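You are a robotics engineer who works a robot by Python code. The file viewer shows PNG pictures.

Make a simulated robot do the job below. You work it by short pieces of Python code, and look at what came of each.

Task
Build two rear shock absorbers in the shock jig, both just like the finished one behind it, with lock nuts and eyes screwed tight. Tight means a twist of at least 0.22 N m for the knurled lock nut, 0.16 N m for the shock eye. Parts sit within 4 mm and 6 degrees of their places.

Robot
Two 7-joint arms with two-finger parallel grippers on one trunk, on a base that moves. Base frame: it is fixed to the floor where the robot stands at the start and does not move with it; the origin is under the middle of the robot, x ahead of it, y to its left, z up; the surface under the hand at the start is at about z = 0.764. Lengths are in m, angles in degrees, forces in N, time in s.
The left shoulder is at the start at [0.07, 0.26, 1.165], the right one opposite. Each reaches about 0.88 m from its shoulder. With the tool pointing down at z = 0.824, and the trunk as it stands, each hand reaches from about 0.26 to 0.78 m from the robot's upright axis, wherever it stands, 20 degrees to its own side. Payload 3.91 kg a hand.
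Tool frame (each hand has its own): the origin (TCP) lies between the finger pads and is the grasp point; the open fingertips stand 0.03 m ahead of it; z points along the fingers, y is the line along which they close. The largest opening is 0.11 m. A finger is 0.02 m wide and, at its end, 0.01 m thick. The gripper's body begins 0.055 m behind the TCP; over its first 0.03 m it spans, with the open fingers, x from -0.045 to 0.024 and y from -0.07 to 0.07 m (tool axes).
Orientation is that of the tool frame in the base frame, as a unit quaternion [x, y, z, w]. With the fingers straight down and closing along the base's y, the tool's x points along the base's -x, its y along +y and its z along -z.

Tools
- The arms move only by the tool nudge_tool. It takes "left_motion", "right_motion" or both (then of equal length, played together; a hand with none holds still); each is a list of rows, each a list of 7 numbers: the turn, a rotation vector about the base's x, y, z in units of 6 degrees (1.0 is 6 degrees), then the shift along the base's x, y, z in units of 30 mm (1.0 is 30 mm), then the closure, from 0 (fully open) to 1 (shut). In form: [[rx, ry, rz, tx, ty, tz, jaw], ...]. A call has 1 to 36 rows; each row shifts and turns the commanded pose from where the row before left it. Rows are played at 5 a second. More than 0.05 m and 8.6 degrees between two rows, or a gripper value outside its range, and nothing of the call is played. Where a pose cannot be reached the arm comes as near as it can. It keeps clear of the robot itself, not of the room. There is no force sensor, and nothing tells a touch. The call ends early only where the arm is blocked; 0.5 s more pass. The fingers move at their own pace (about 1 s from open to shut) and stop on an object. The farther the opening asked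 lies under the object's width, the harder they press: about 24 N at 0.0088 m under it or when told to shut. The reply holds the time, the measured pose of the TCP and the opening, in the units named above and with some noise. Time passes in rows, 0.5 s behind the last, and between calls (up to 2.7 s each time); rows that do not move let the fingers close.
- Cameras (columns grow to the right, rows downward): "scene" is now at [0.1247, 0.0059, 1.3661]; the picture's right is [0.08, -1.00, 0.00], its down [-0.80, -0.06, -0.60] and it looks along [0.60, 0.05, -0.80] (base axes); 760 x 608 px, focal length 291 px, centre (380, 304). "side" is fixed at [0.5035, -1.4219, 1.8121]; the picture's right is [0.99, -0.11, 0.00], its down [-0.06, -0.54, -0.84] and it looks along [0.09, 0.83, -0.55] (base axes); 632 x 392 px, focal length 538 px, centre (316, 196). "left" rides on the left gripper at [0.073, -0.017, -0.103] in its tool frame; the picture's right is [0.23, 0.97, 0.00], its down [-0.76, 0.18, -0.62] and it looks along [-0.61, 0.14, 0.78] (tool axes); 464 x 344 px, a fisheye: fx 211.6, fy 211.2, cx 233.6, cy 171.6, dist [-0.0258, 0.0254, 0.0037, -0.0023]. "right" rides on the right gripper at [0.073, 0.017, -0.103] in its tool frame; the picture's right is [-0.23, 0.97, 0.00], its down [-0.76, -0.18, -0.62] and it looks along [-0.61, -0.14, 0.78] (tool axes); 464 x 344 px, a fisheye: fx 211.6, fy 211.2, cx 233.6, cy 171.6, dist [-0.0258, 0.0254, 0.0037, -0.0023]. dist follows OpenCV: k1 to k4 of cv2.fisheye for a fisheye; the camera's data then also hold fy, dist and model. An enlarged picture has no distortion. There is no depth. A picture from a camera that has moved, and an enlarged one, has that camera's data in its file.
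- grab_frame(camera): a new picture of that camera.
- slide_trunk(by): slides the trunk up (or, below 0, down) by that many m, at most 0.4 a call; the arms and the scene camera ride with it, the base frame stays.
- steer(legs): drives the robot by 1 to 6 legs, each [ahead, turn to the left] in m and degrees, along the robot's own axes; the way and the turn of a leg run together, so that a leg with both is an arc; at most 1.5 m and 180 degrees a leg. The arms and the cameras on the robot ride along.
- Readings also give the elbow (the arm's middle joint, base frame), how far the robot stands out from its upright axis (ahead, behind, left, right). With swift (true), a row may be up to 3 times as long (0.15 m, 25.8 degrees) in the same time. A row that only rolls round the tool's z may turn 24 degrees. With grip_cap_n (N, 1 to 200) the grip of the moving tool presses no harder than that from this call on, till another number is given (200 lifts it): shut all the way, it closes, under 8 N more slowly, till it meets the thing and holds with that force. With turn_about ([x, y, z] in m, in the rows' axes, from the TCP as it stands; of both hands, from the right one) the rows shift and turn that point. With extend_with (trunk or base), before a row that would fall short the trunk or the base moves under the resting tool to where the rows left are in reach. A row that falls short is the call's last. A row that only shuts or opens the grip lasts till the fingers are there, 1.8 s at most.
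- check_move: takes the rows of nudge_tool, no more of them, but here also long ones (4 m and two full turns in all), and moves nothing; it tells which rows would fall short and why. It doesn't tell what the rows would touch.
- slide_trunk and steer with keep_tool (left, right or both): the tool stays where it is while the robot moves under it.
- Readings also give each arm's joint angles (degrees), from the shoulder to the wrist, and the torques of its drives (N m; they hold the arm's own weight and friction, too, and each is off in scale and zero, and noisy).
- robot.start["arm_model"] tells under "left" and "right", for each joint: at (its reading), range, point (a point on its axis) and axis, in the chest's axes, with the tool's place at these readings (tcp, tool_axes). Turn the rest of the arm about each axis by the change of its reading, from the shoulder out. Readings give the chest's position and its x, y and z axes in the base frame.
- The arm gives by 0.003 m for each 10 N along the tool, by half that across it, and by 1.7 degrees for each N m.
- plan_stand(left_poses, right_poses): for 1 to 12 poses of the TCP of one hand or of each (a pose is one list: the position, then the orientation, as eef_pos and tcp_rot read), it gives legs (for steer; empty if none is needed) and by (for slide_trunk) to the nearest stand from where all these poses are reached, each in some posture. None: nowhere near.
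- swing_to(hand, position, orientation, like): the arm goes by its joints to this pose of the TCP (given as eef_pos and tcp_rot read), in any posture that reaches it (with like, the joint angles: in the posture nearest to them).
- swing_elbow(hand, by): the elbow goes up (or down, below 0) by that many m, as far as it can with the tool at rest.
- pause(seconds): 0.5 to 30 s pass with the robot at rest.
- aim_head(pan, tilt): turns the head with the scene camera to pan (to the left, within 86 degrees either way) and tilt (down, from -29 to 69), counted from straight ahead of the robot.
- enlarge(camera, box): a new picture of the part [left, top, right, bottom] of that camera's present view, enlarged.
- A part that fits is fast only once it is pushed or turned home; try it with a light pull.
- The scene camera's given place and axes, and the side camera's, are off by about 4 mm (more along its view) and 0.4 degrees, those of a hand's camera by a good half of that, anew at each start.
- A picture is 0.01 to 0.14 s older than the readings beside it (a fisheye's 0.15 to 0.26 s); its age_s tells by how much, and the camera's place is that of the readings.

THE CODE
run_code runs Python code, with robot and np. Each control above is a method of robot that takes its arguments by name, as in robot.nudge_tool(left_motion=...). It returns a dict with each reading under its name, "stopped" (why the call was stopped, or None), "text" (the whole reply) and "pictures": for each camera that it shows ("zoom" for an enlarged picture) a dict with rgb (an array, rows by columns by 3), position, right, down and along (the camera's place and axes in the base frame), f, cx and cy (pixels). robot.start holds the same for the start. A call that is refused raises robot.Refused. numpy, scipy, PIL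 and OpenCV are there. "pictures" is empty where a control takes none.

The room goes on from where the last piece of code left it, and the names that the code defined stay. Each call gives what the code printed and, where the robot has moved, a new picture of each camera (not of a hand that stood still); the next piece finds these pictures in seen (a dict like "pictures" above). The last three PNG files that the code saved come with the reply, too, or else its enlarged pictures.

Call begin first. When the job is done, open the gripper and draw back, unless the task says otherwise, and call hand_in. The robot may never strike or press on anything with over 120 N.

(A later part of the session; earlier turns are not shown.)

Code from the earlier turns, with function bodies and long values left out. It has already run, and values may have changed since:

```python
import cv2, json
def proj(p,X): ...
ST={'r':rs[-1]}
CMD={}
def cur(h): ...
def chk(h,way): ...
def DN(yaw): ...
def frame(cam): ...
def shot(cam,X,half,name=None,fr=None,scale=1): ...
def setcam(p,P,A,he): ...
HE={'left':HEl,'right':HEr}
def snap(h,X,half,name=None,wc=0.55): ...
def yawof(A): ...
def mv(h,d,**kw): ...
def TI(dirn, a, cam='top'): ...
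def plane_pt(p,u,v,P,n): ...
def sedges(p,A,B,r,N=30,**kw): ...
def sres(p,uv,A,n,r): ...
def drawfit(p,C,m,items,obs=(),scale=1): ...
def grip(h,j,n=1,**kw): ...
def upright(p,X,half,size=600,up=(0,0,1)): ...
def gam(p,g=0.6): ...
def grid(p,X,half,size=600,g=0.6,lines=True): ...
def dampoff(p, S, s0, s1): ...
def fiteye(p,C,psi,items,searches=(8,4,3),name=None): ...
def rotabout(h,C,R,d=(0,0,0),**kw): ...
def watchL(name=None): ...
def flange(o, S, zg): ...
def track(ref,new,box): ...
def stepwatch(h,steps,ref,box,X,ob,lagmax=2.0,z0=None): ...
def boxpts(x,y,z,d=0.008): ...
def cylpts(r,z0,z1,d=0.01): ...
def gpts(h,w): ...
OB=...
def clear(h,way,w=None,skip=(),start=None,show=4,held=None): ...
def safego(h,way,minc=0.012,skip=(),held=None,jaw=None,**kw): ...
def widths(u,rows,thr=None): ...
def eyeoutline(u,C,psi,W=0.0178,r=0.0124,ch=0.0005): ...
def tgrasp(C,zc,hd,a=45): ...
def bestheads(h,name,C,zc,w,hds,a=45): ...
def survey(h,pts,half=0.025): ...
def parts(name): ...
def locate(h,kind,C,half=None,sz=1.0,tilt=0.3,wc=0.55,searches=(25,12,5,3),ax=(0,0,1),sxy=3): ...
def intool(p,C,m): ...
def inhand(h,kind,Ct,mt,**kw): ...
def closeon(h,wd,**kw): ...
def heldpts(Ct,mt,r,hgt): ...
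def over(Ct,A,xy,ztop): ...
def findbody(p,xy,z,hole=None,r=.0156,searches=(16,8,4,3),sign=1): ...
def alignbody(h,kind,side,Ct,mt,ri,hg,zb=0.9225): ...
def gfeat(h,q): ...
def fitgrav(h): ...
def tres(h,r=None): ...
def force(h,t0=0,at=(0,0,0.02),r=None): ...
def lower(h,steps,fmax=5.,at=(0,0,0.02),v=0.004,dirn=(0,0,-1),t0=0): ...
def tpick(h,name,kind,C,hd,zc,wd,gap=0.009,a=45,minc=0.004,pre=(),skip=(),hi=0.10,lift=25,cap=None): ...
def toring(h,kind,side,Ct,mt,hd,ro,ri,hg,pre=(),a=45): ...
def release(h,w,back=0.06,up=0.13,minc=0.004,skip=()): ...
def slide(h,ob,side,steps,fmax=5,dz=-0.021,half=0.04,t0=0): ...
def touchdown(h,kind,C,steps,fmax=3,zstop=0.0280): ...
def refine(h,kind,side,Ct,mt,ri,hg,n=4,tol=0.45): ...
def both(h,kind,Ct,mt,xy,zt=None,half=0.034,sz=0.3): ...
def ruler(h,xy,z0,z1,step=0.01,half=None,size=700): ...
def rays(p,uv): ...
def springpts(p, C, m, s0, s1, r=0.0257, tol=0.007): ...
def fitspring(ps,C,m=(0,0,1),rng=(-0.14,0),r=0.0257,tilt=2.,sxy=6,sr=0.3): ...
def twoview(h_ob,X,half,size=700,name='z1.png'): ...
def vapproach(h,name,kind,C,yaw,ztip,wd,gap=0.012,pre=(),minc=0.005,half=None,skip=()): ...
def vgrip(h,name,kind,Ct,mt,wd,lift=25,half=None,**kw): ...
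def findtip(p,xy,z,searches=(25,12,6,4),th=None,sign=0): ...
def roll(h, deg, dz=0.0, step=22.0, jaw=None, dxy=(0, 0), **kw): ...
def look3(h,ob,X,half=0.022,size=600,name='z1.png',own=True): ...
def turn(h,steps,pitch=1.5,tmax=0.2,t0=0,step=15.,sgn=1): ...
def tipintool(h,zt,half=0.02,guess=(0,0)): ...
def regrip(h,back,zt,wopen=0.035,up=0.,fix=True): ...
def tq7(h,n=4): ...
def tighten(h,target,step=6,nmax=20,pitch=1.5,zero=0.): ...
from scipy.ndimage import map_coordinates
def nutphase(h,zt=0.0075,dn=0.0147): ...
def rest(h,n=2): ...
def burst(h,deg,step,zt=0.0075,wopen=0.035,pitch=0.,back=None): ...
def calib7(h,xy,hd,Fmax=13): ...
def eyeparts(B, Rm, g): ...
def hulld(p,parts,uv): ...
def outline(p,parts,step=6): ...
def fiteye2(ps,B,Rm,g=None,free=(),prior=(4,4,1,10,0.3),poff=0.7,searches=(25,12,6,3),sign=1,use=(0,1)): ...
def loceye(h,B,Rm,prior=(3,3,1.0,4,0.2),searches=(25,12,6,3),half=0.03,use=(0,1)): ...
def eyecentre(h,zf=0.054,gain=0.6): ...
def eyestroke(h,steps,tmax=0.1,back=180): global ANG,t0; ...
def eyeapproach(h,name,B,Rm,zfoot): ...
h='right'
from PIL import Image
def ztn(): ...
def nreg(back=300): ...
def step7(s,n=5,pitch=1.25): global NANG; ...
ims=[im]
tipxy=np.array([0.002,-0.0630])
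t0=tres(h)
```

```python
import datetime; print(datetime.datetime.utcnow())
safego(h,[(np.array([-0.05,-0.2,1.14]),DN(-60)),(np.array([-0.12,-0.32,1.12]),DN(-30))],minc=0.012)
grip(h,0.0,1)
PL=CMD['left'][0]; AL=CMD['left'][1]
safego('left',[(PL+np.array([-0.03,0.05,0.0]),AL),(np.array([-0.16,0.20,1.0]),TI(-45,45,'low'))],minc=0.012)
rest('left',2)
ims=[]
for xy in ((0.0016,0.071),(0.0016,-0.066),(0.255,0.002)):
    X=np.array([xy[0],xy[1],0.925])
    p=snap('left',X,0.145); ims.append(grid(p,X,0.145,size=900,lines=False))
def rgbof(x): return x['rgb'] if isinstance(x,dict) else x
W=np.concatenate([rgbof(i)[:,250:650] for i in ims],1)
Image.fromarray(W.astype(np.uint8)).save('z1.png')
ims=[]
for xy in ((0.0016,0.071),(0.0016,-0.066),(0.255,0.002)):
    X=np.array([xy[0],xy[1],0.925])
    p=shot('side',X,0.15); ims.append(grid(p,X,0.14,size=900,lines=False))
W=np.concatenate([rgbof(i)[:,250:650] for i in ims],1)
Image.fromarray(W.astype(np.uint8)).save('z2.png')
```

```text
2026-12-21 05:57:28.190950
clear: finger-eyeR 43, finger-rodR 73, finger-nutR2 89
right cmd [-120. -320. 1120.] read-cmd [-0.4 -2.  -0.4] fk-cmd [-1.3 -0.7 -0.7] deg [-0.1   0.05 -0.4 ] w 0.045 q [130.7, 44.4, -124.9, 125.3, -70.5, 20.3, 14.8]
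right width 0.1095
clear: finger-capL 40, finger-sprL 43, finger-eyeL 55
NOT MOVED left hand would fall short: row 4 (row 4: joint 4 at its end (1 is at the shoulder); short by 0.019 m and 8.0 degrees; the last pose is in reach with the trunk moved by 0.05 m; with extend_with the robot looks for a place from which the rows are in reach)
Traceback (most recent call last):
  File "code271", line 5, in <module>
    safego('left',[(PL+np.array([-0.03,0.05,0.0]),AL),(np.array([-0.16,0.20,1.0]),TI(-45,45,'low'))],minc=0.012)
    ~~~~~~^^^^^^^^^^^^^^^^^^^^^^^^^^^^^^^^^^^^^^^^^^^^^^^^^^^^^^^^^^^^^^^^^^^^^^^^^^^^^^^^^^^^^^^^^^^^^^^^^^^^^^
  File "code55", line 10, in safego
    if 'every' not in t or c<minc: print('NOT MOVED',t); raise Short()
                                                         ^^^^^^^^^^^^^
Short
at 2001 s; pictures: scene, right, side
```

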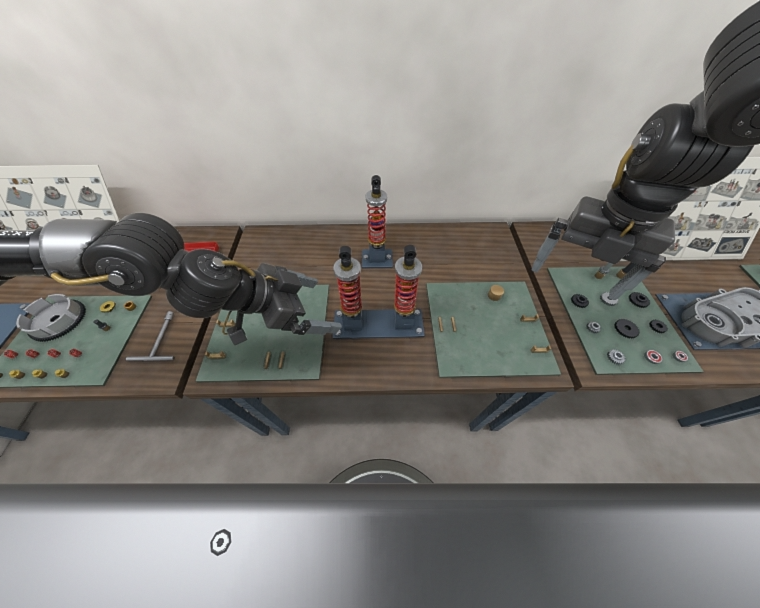

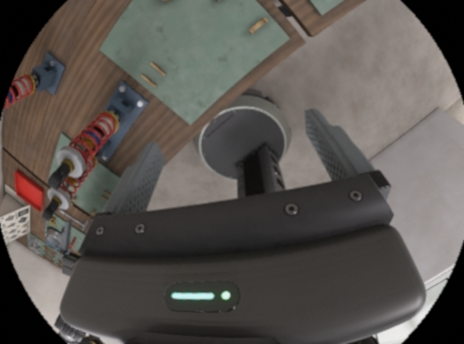

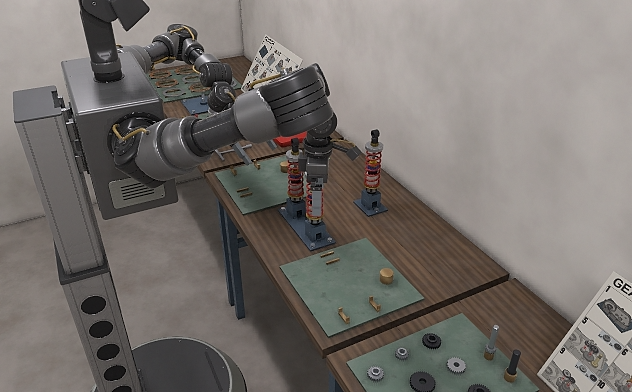

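```python
way=[(PL+np.array([-0.02,0.10,0.01]),AL),(np.array([0.0,0.27,1.03]),TI(-75,45,'low')),(np.array([0.17,0.245,1.03]),TI(-90,45,'low'))]
print(chk('left',way))
safego('left',way,minc=0.02)
rest('left',2)
def rgbof(x): return x['rgb'] if isinstance(x,dict) else x
def three(cam,zc,half,name,size=900,wd=400):
    ims=[]
    for xy in ((0.0016,0.071),(0.0016,-0.066),(0.255,0.002)):
        X=np.array([xy[0],xy[1],zc])
        p=snap(cam,X,half*1.05) if cam in('left','right') else shot(cam,X,half*1.1)
        ims.append(rgbof(grid(p,X,half,size=size,lines=False)))
    W=np.concatenate([i[:,size//2-wd//2:size//2+wd//2] for i in ims],1)
    Image.fromarray(W.astype(np.uint8)).save(name)
three('left',0.925,0.15,'z1.png')
three('left',1.005,0.055,'z2.png',size=600,wd=500)
three('left',0.85,0.055,'z3.png',size=600,wd=500)
```

```text
every row is in reach
clear: finger-capL 40, finger-sprL 43, finger-eyeL 55
left cmd [ 170.  245. 1030.] read-cmd [-0.9  1.4 -0.2] fk-cmd [ 0.5  3.3 -1.5] deg [0.19 0.1  0.2 ] w 0.11 q [92.9, 21.7, -124.4, 34.4, -36.5, 68.4, 46.4]
at 2006 s; pictures: scene, left, side, z1.png, z2.png, z3.png
```

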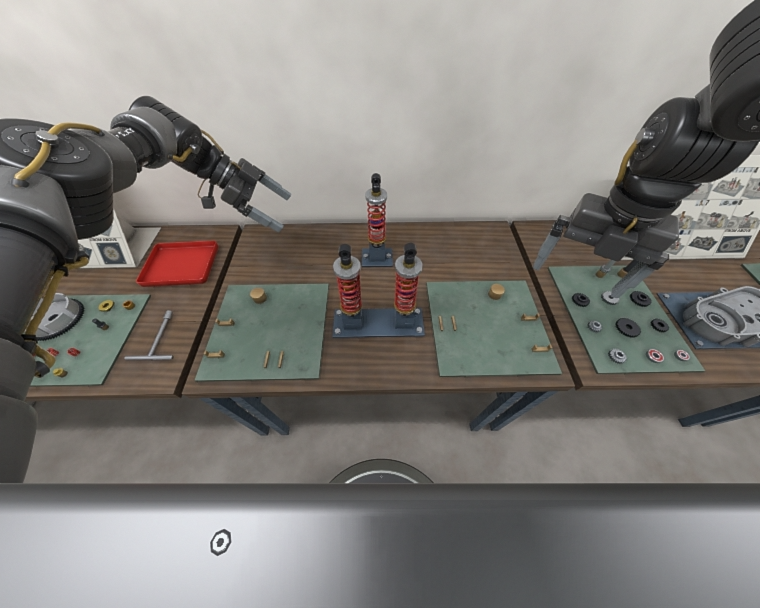

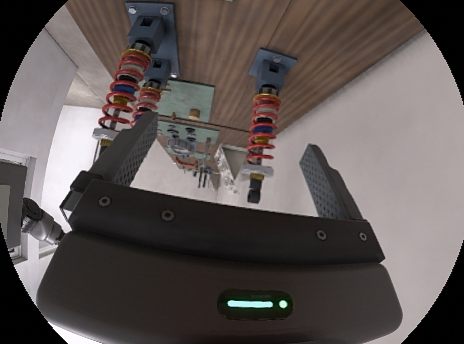

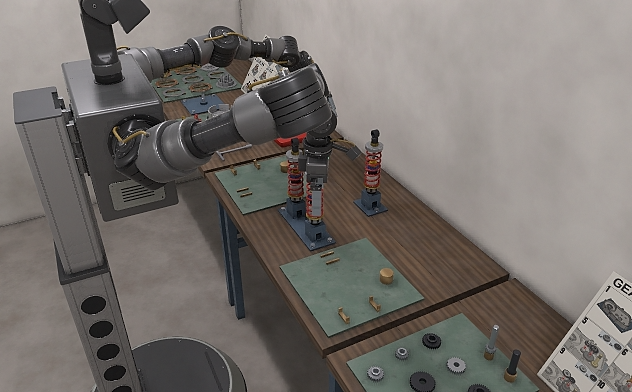

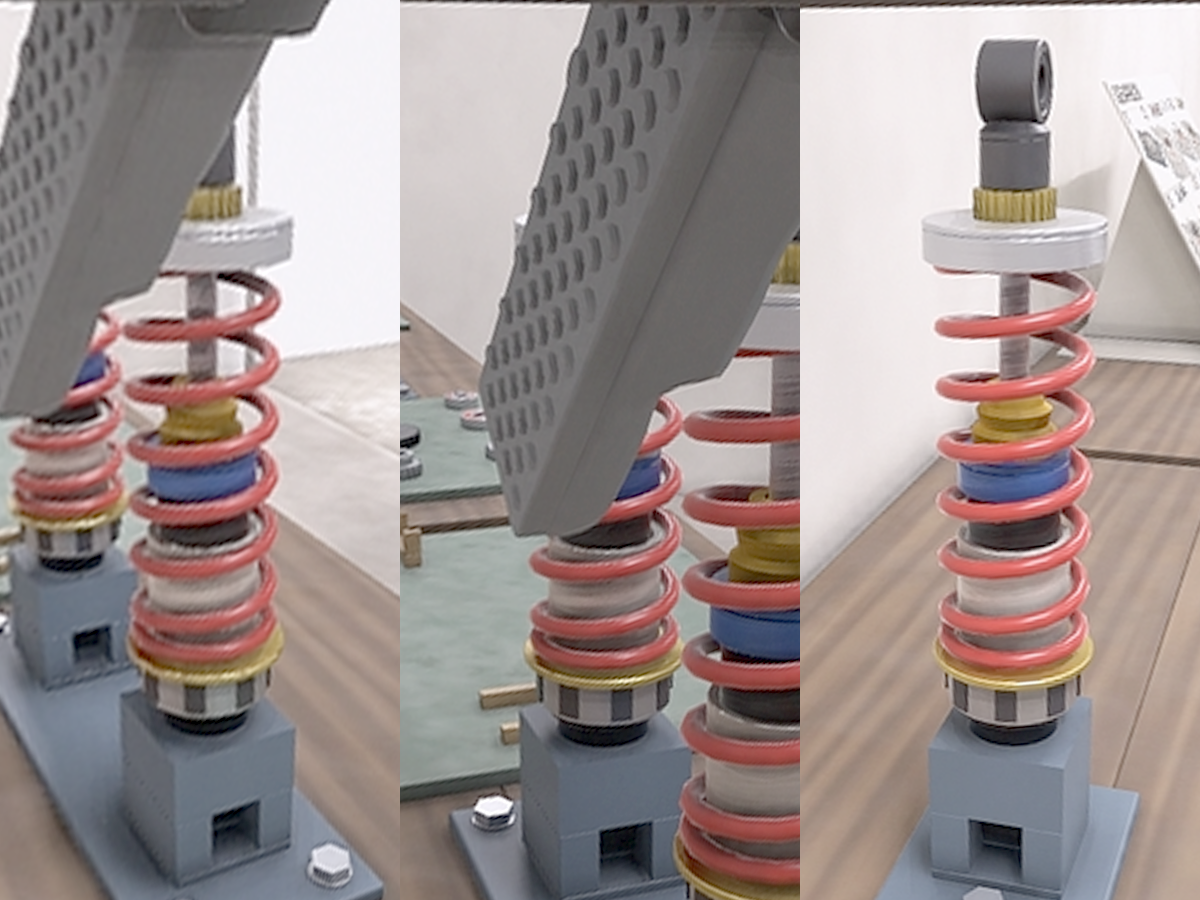

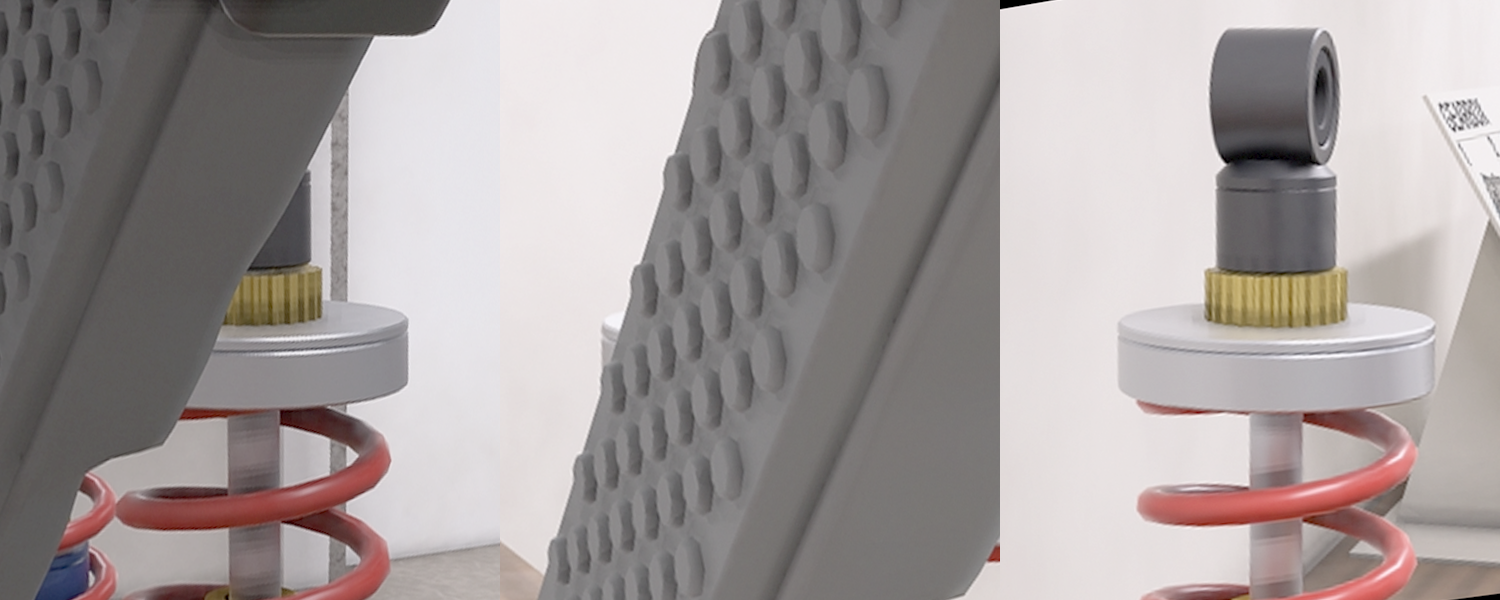

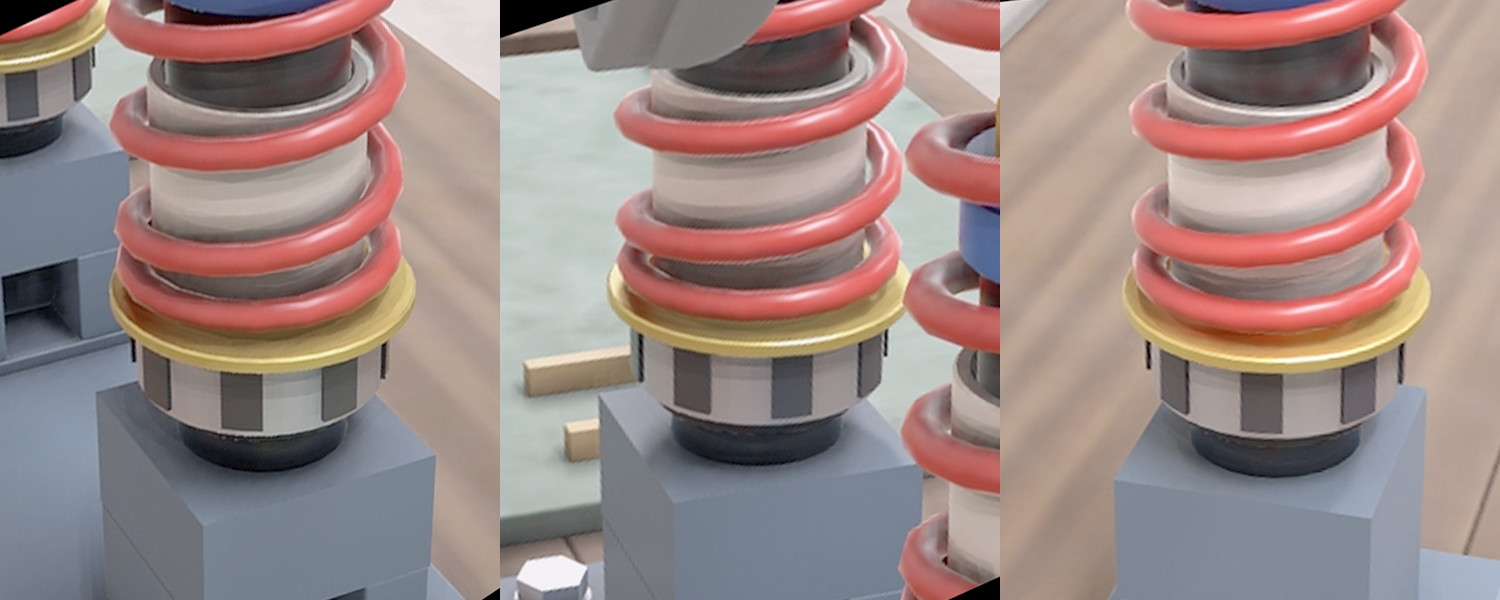

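```python
way=[(np.array([0.13,0.245,1.0]),TI(-113,45,'low'))]
print(chk('left',way))
ps=snap('left',np.array([0.255,0.002,1.01]),0.028); iS=rgbof(grid(ps,np.array([0.255,0.002,1.01]),0.025,size=600,lines=False))
safego('left',way,minc=0.02)
rest('left',2)
three('left',0.925,0.15,'z1.png')
three('left',1.01,0.028,'z2.png',size=600,wd=500)
Image.fromarray(iS.astype(np.uint8)).save('z3.png')
```

```text
every row is in reach
clear: finger-capL 149, finger-sprL 152, finger-eyeL 164
left cmd [ 130.  245. 1000.] read-cmd [ 0.3  0.1 -0.7] fk-cmd [ 1.1  1.3 -1.7] deg [-0.28 -0.01  0.03] w 0.11 q [89.3, 15.8, -140.8, 26.5, -21.6, 88.6, 39.6]
at 2008 s; pictures: scene, left, side, z1.png, z2.png, z3.png
```

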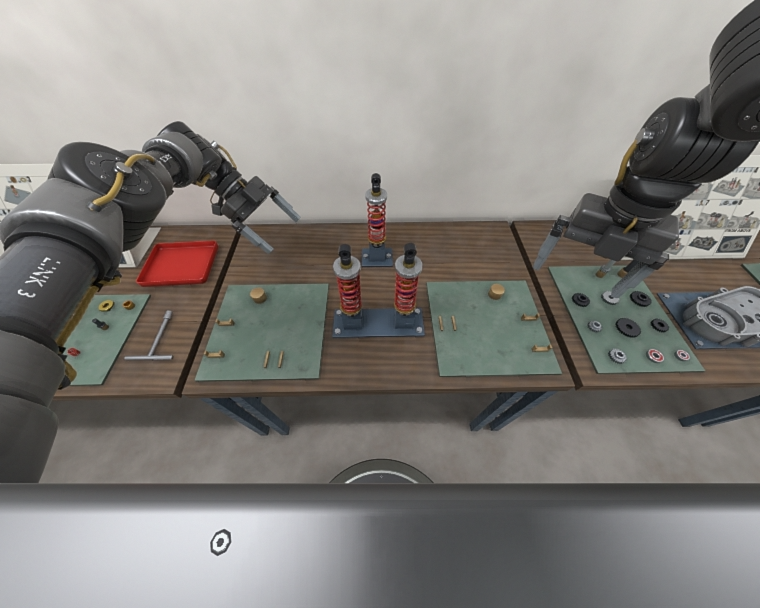

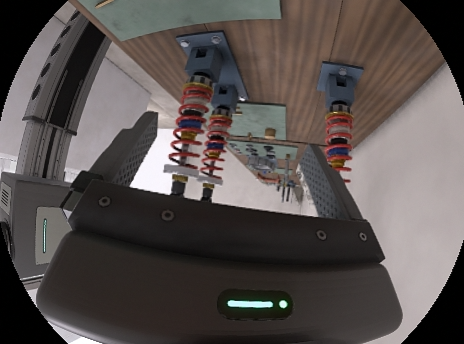

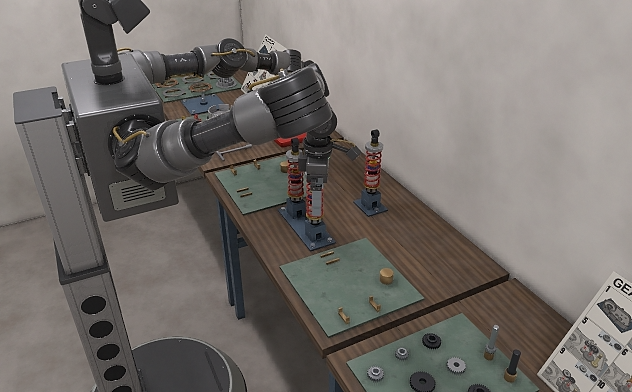

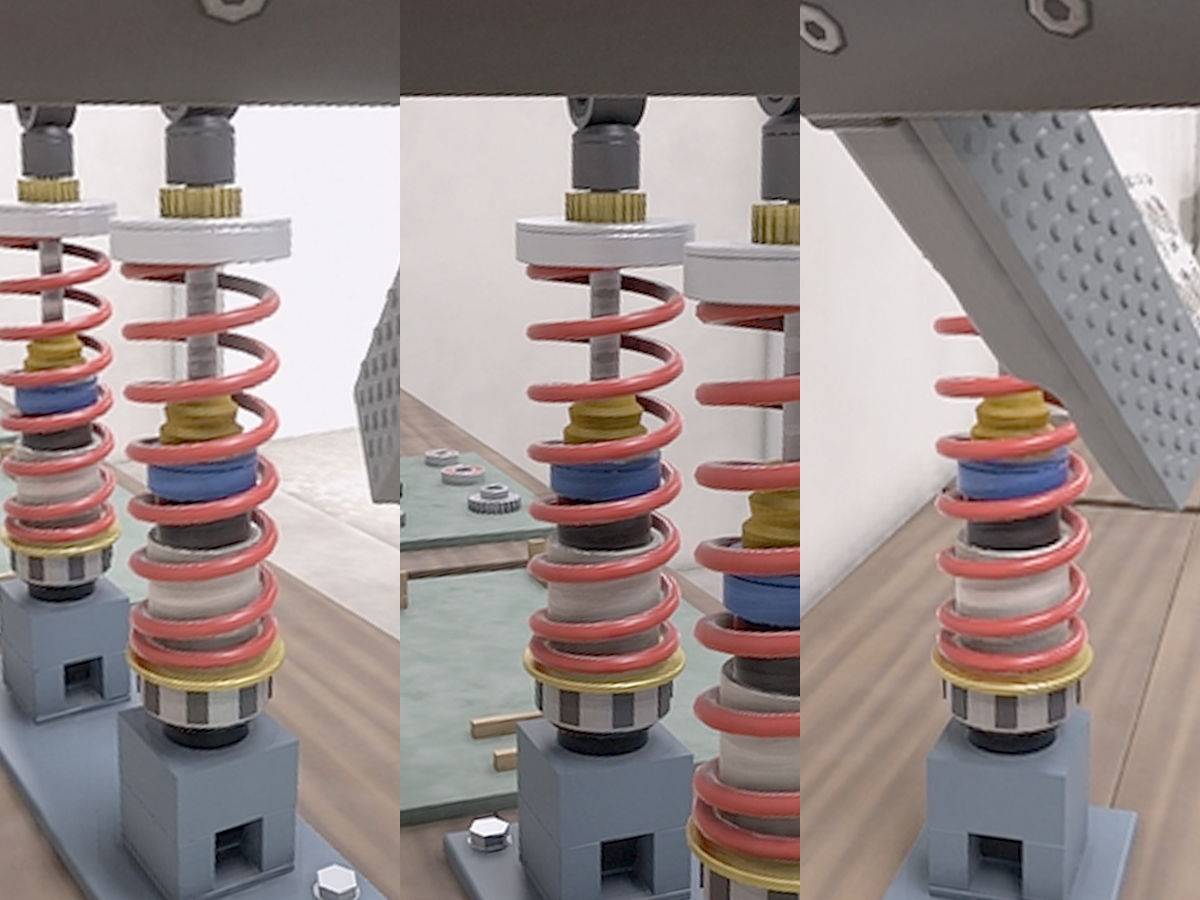

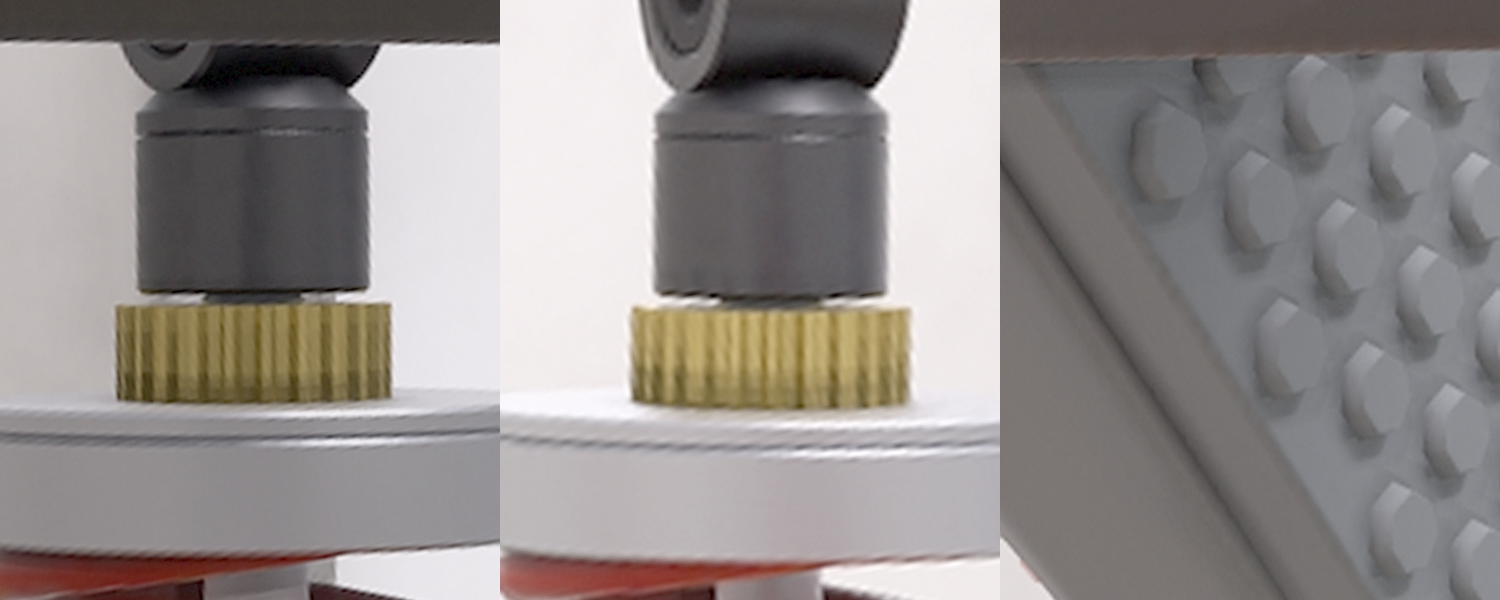

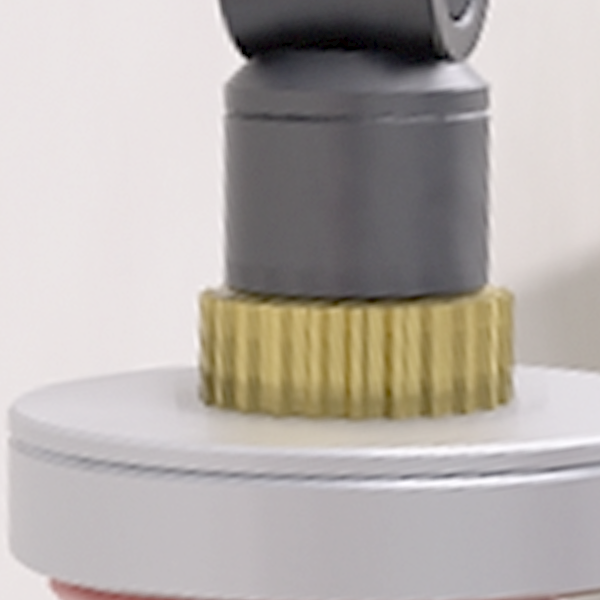

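```python
def ortho(hh,xy,zs=(1.02,0.975,0.925,0.875,0.835),z0=0.815,z1=1.05,wd=0.036,s=6.0):
    T=CMD[hh]; fr=setcam(frame(hh),*T,HE[hh]); c=np.array(fr['position']); v=np.r_[np.array(xy)-c[:2],0]; v/=np.linalg.norm(v); rgt=np.cross(v,[0,0,1.])
    zz=np.arange(z1,z0,-1/s/1000); uu=np.arange(-wd,wd,1/s/1000); U,Z=np.meshgrid(uu,zz)
    Pts=np.array([xy[0],xy[1],0])+U[...,None]*rgt+Z[...,None]*np.array([0,0,1.])
    out=np.zeros(U.shape+(3,)); near=np.argmin(abs(Z[...,None]-np.array(zs)),-1)
    for k,zc in enumerate(zs):
        p=setcam(shot(hh,np.array([xy[0],xy[1],zc]),0.05,fr=fr),*T,HE[hh]); uv=proj(p,Pts.reshape(-1,3))-0.5
        im=np.stack([map_coordinates(p['rgb'][...,i].astype(float),[uv[:,1],uv[:,0]],order=1).reshape(U.shape) for i in range(3)],-1)
        out[near==k]=im[near==k]
    return (255*(out/255)**0.7).astype(np.uint8),c
OL,c1=ortho('left',(0.0016,0.071)); OR,c1=ortho('left',(0.0016,-0.066))
way=[(np.array([0.165,0.235,1.0]),TI(-85,45,'low'))]
safego('left',way,minc=0.02); rest('left',2)
OS,c2=ortho('left',(0.255,0.002)); print(c1,c2)
W=np.concatenate([OL,OS,OR],1); print(W.shape)
Image.fromarray(W[:720]).save('z1.png'); Image.fromarray(W[690:]).save('z2.png')
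```

```text
clear: finger-capL 137, finger-sprL 139, finger-eyeL 151
left cmd [ 165.  235. 1000.] read-cmd [ 3.  -1.  -1.7] fk-cmd [ 1.7 -2.2 -1.6] deg [ 0.05 -0.01 -0.18] w 0.11 q [89.8, 24.7, -116.3, 41.2, -38.2, 56.8, 47.6]
[0.1625 0.3652 1.0207] [0.1375 0.3563 1.0207]
(1411, 1296, 3)
at 2010 s; pictures: scene, left, side, z1.png, z2.png
```

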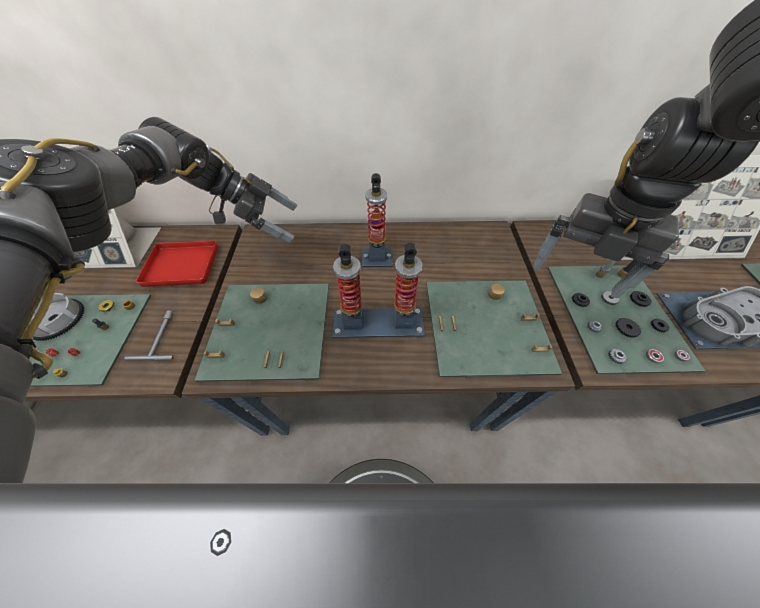

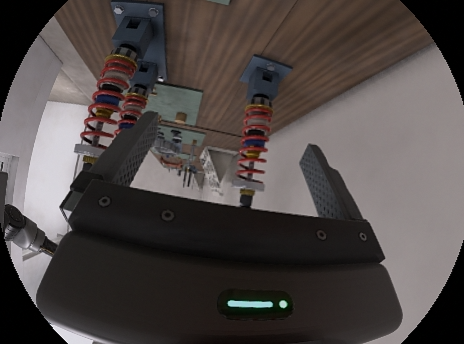

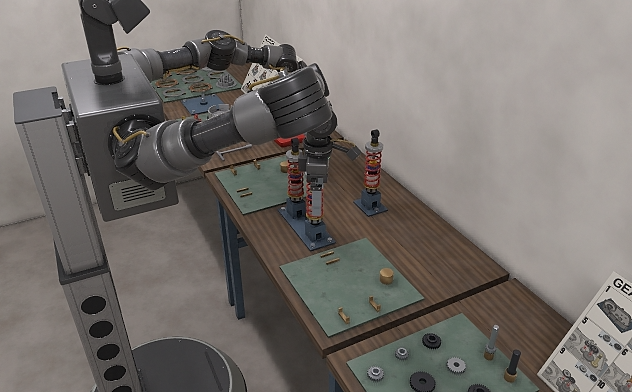

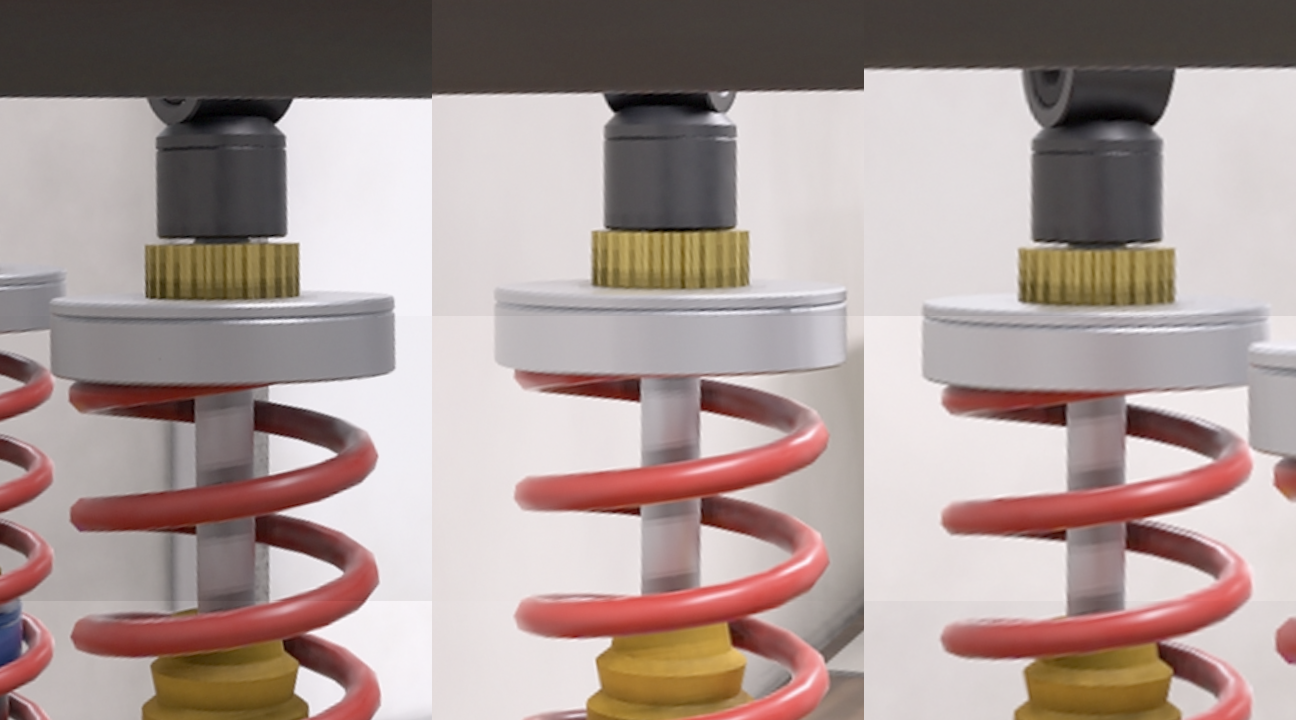

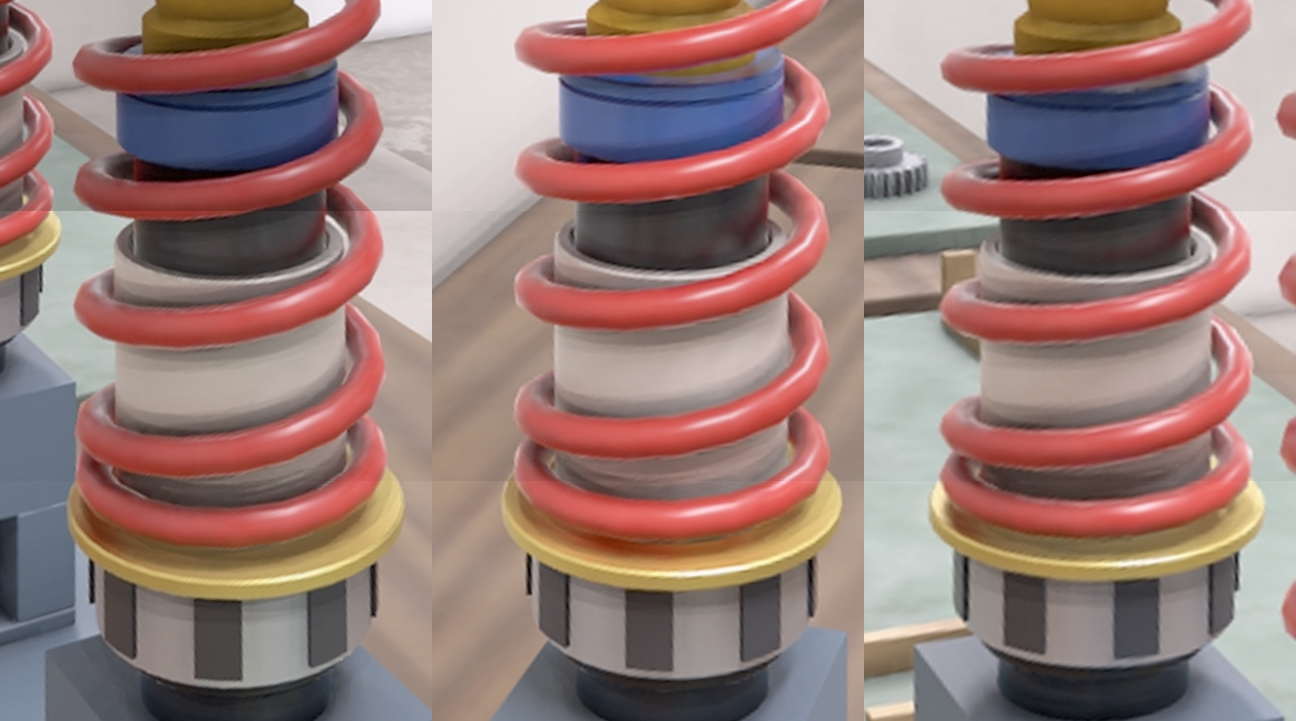

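```python
way=[(np.array([0.05,0.30,1.06]),TI(-80,45,'low')),(np.array([-0.10,0.34,1.10]),TI(-70,40,'low'))]
print(chk('left',way))
safego('left',way,minc=0.03)
safego('right',[(np.array([-0.16,-0.38,1.14]),DN(-30))],minc=0.03)
r=robot.pause(seconds=3)
print(r['left_grip_width'],r['right_grip_width'])
a=robot.start['pictures']['side']['rgb']; b=robot.grab_frame(camera='side')['pictures']['side']['rgb']
W=np.concatenate([cv2.resize(a,None,fx=2,fy=2,interpolation=cv2.INTER_CUBIC),cv2.resize(b,None,fx=2,fy=2,interpolation=cv2.INTER_CUBIC)],0)
Image.fromarray(W).save('z1.png')
three('scene',0.925,0.14,'z2.png')
Image.fromarray(robot.start['pictures']['scene']['rgb']).save('z3.png')
```

```text
every row is in reach
clear: finger-capL 134, finger-sprL 136, finger-eyeL 149
left cmd [-100.  340. 1100.] read-cmd [ 1.8 -0.  -0.5] fk-cmd [ 0.7 -0.3 -1.4] deg [ 0.16 -0.29  0.08] w 0.11 q [103.6, 78.6, -97.4, 122.6, -55.2, 20.1, 73.3]
clear: finger-eyeR 205, finger-capR2 207, finger-sprR 212
right cmd [-160. -380. 1140.] read-cmd [-0.4  1.7 -0.2] fk-cmd [-1.3  2.4 -1.9] deg [-0.1   0.05  0.17] w 0.1095 q [138.8, 55.4, -126.3, 130.2, -78.0, 23.4, 7.6]
0.11 0.1095
at 2018 s; pictures: scene, right, left, side, z1.png, z2.png, z3.png
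```

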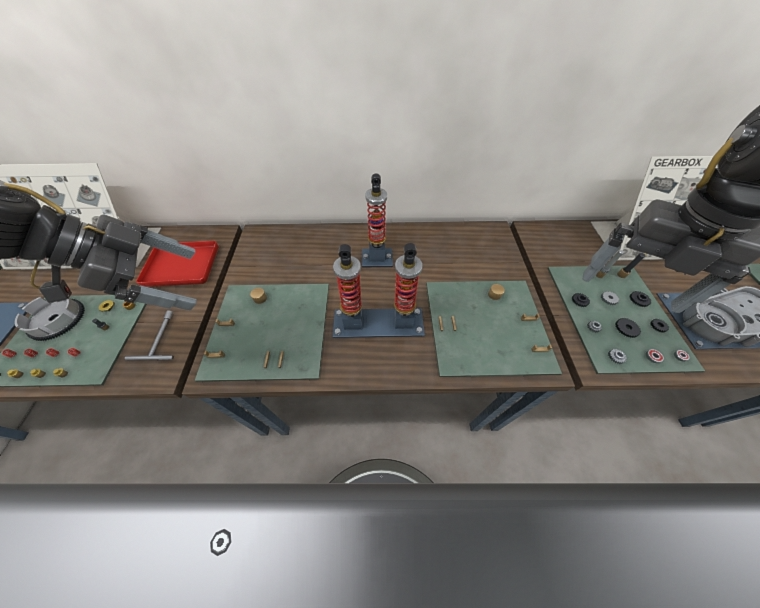

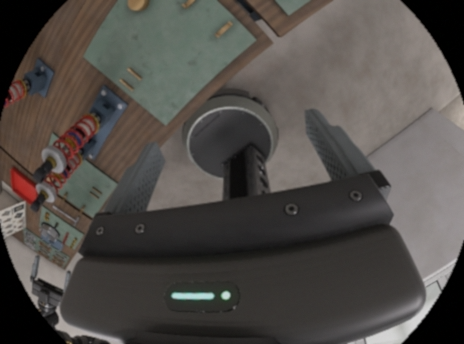

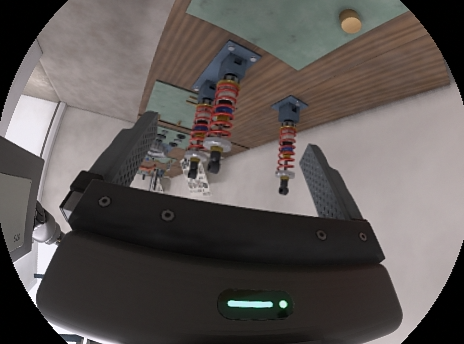

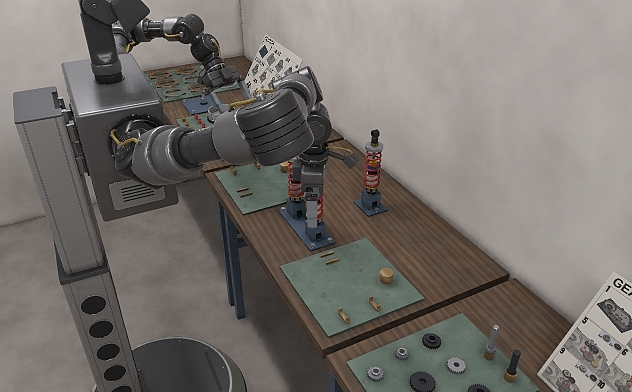

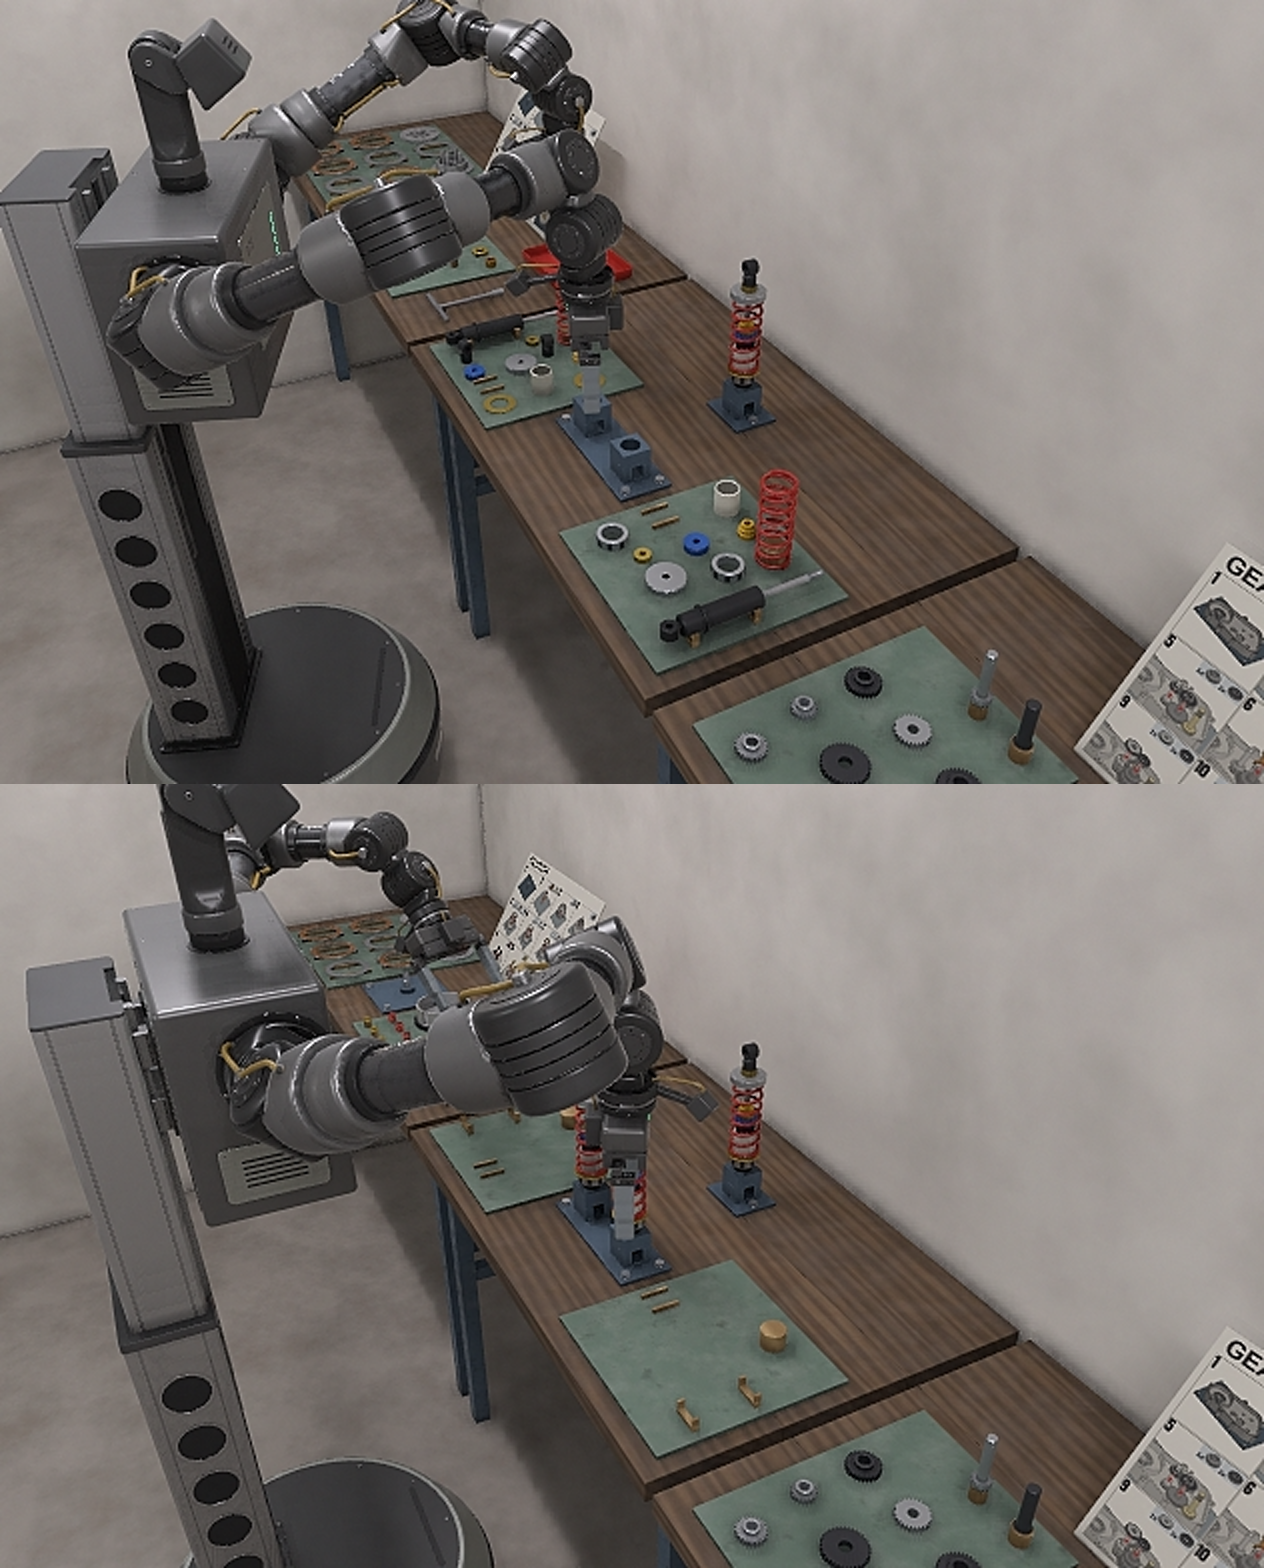

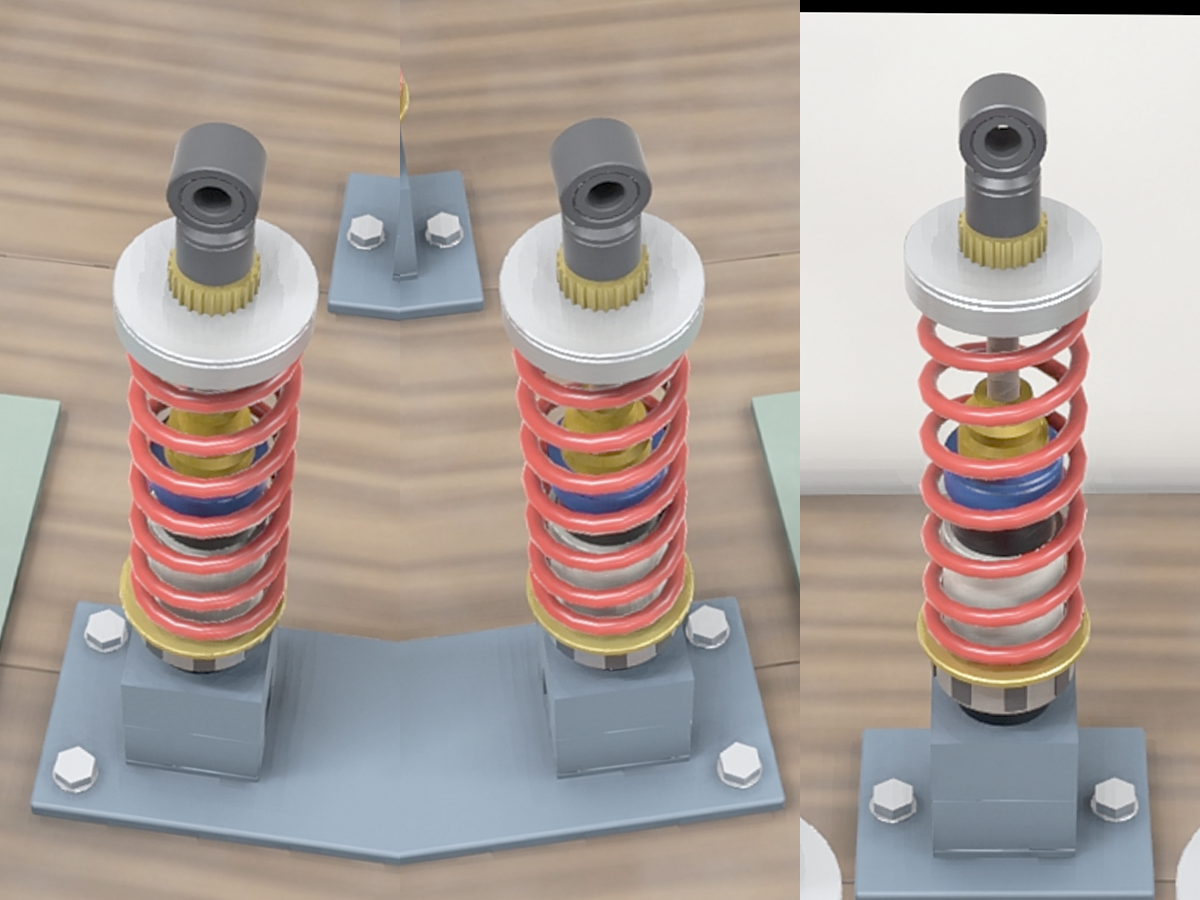

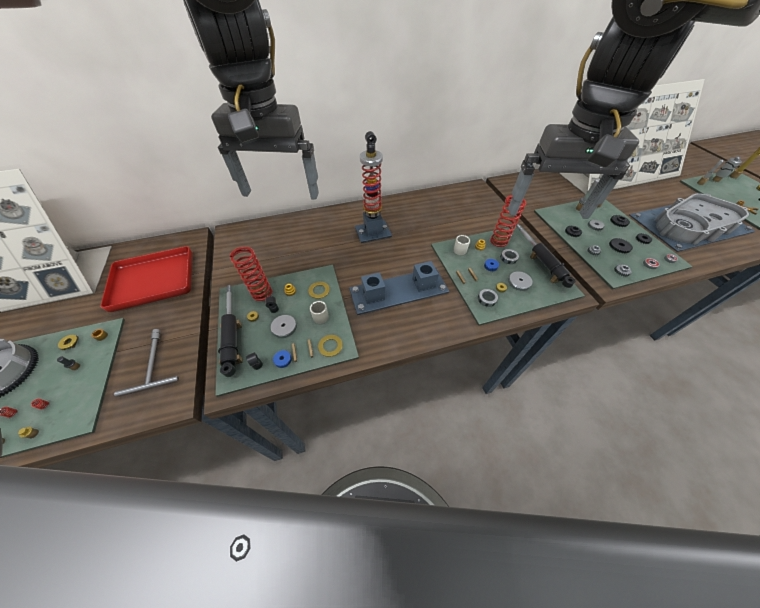

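Request:
hand_in()

```text
Handed in.
```

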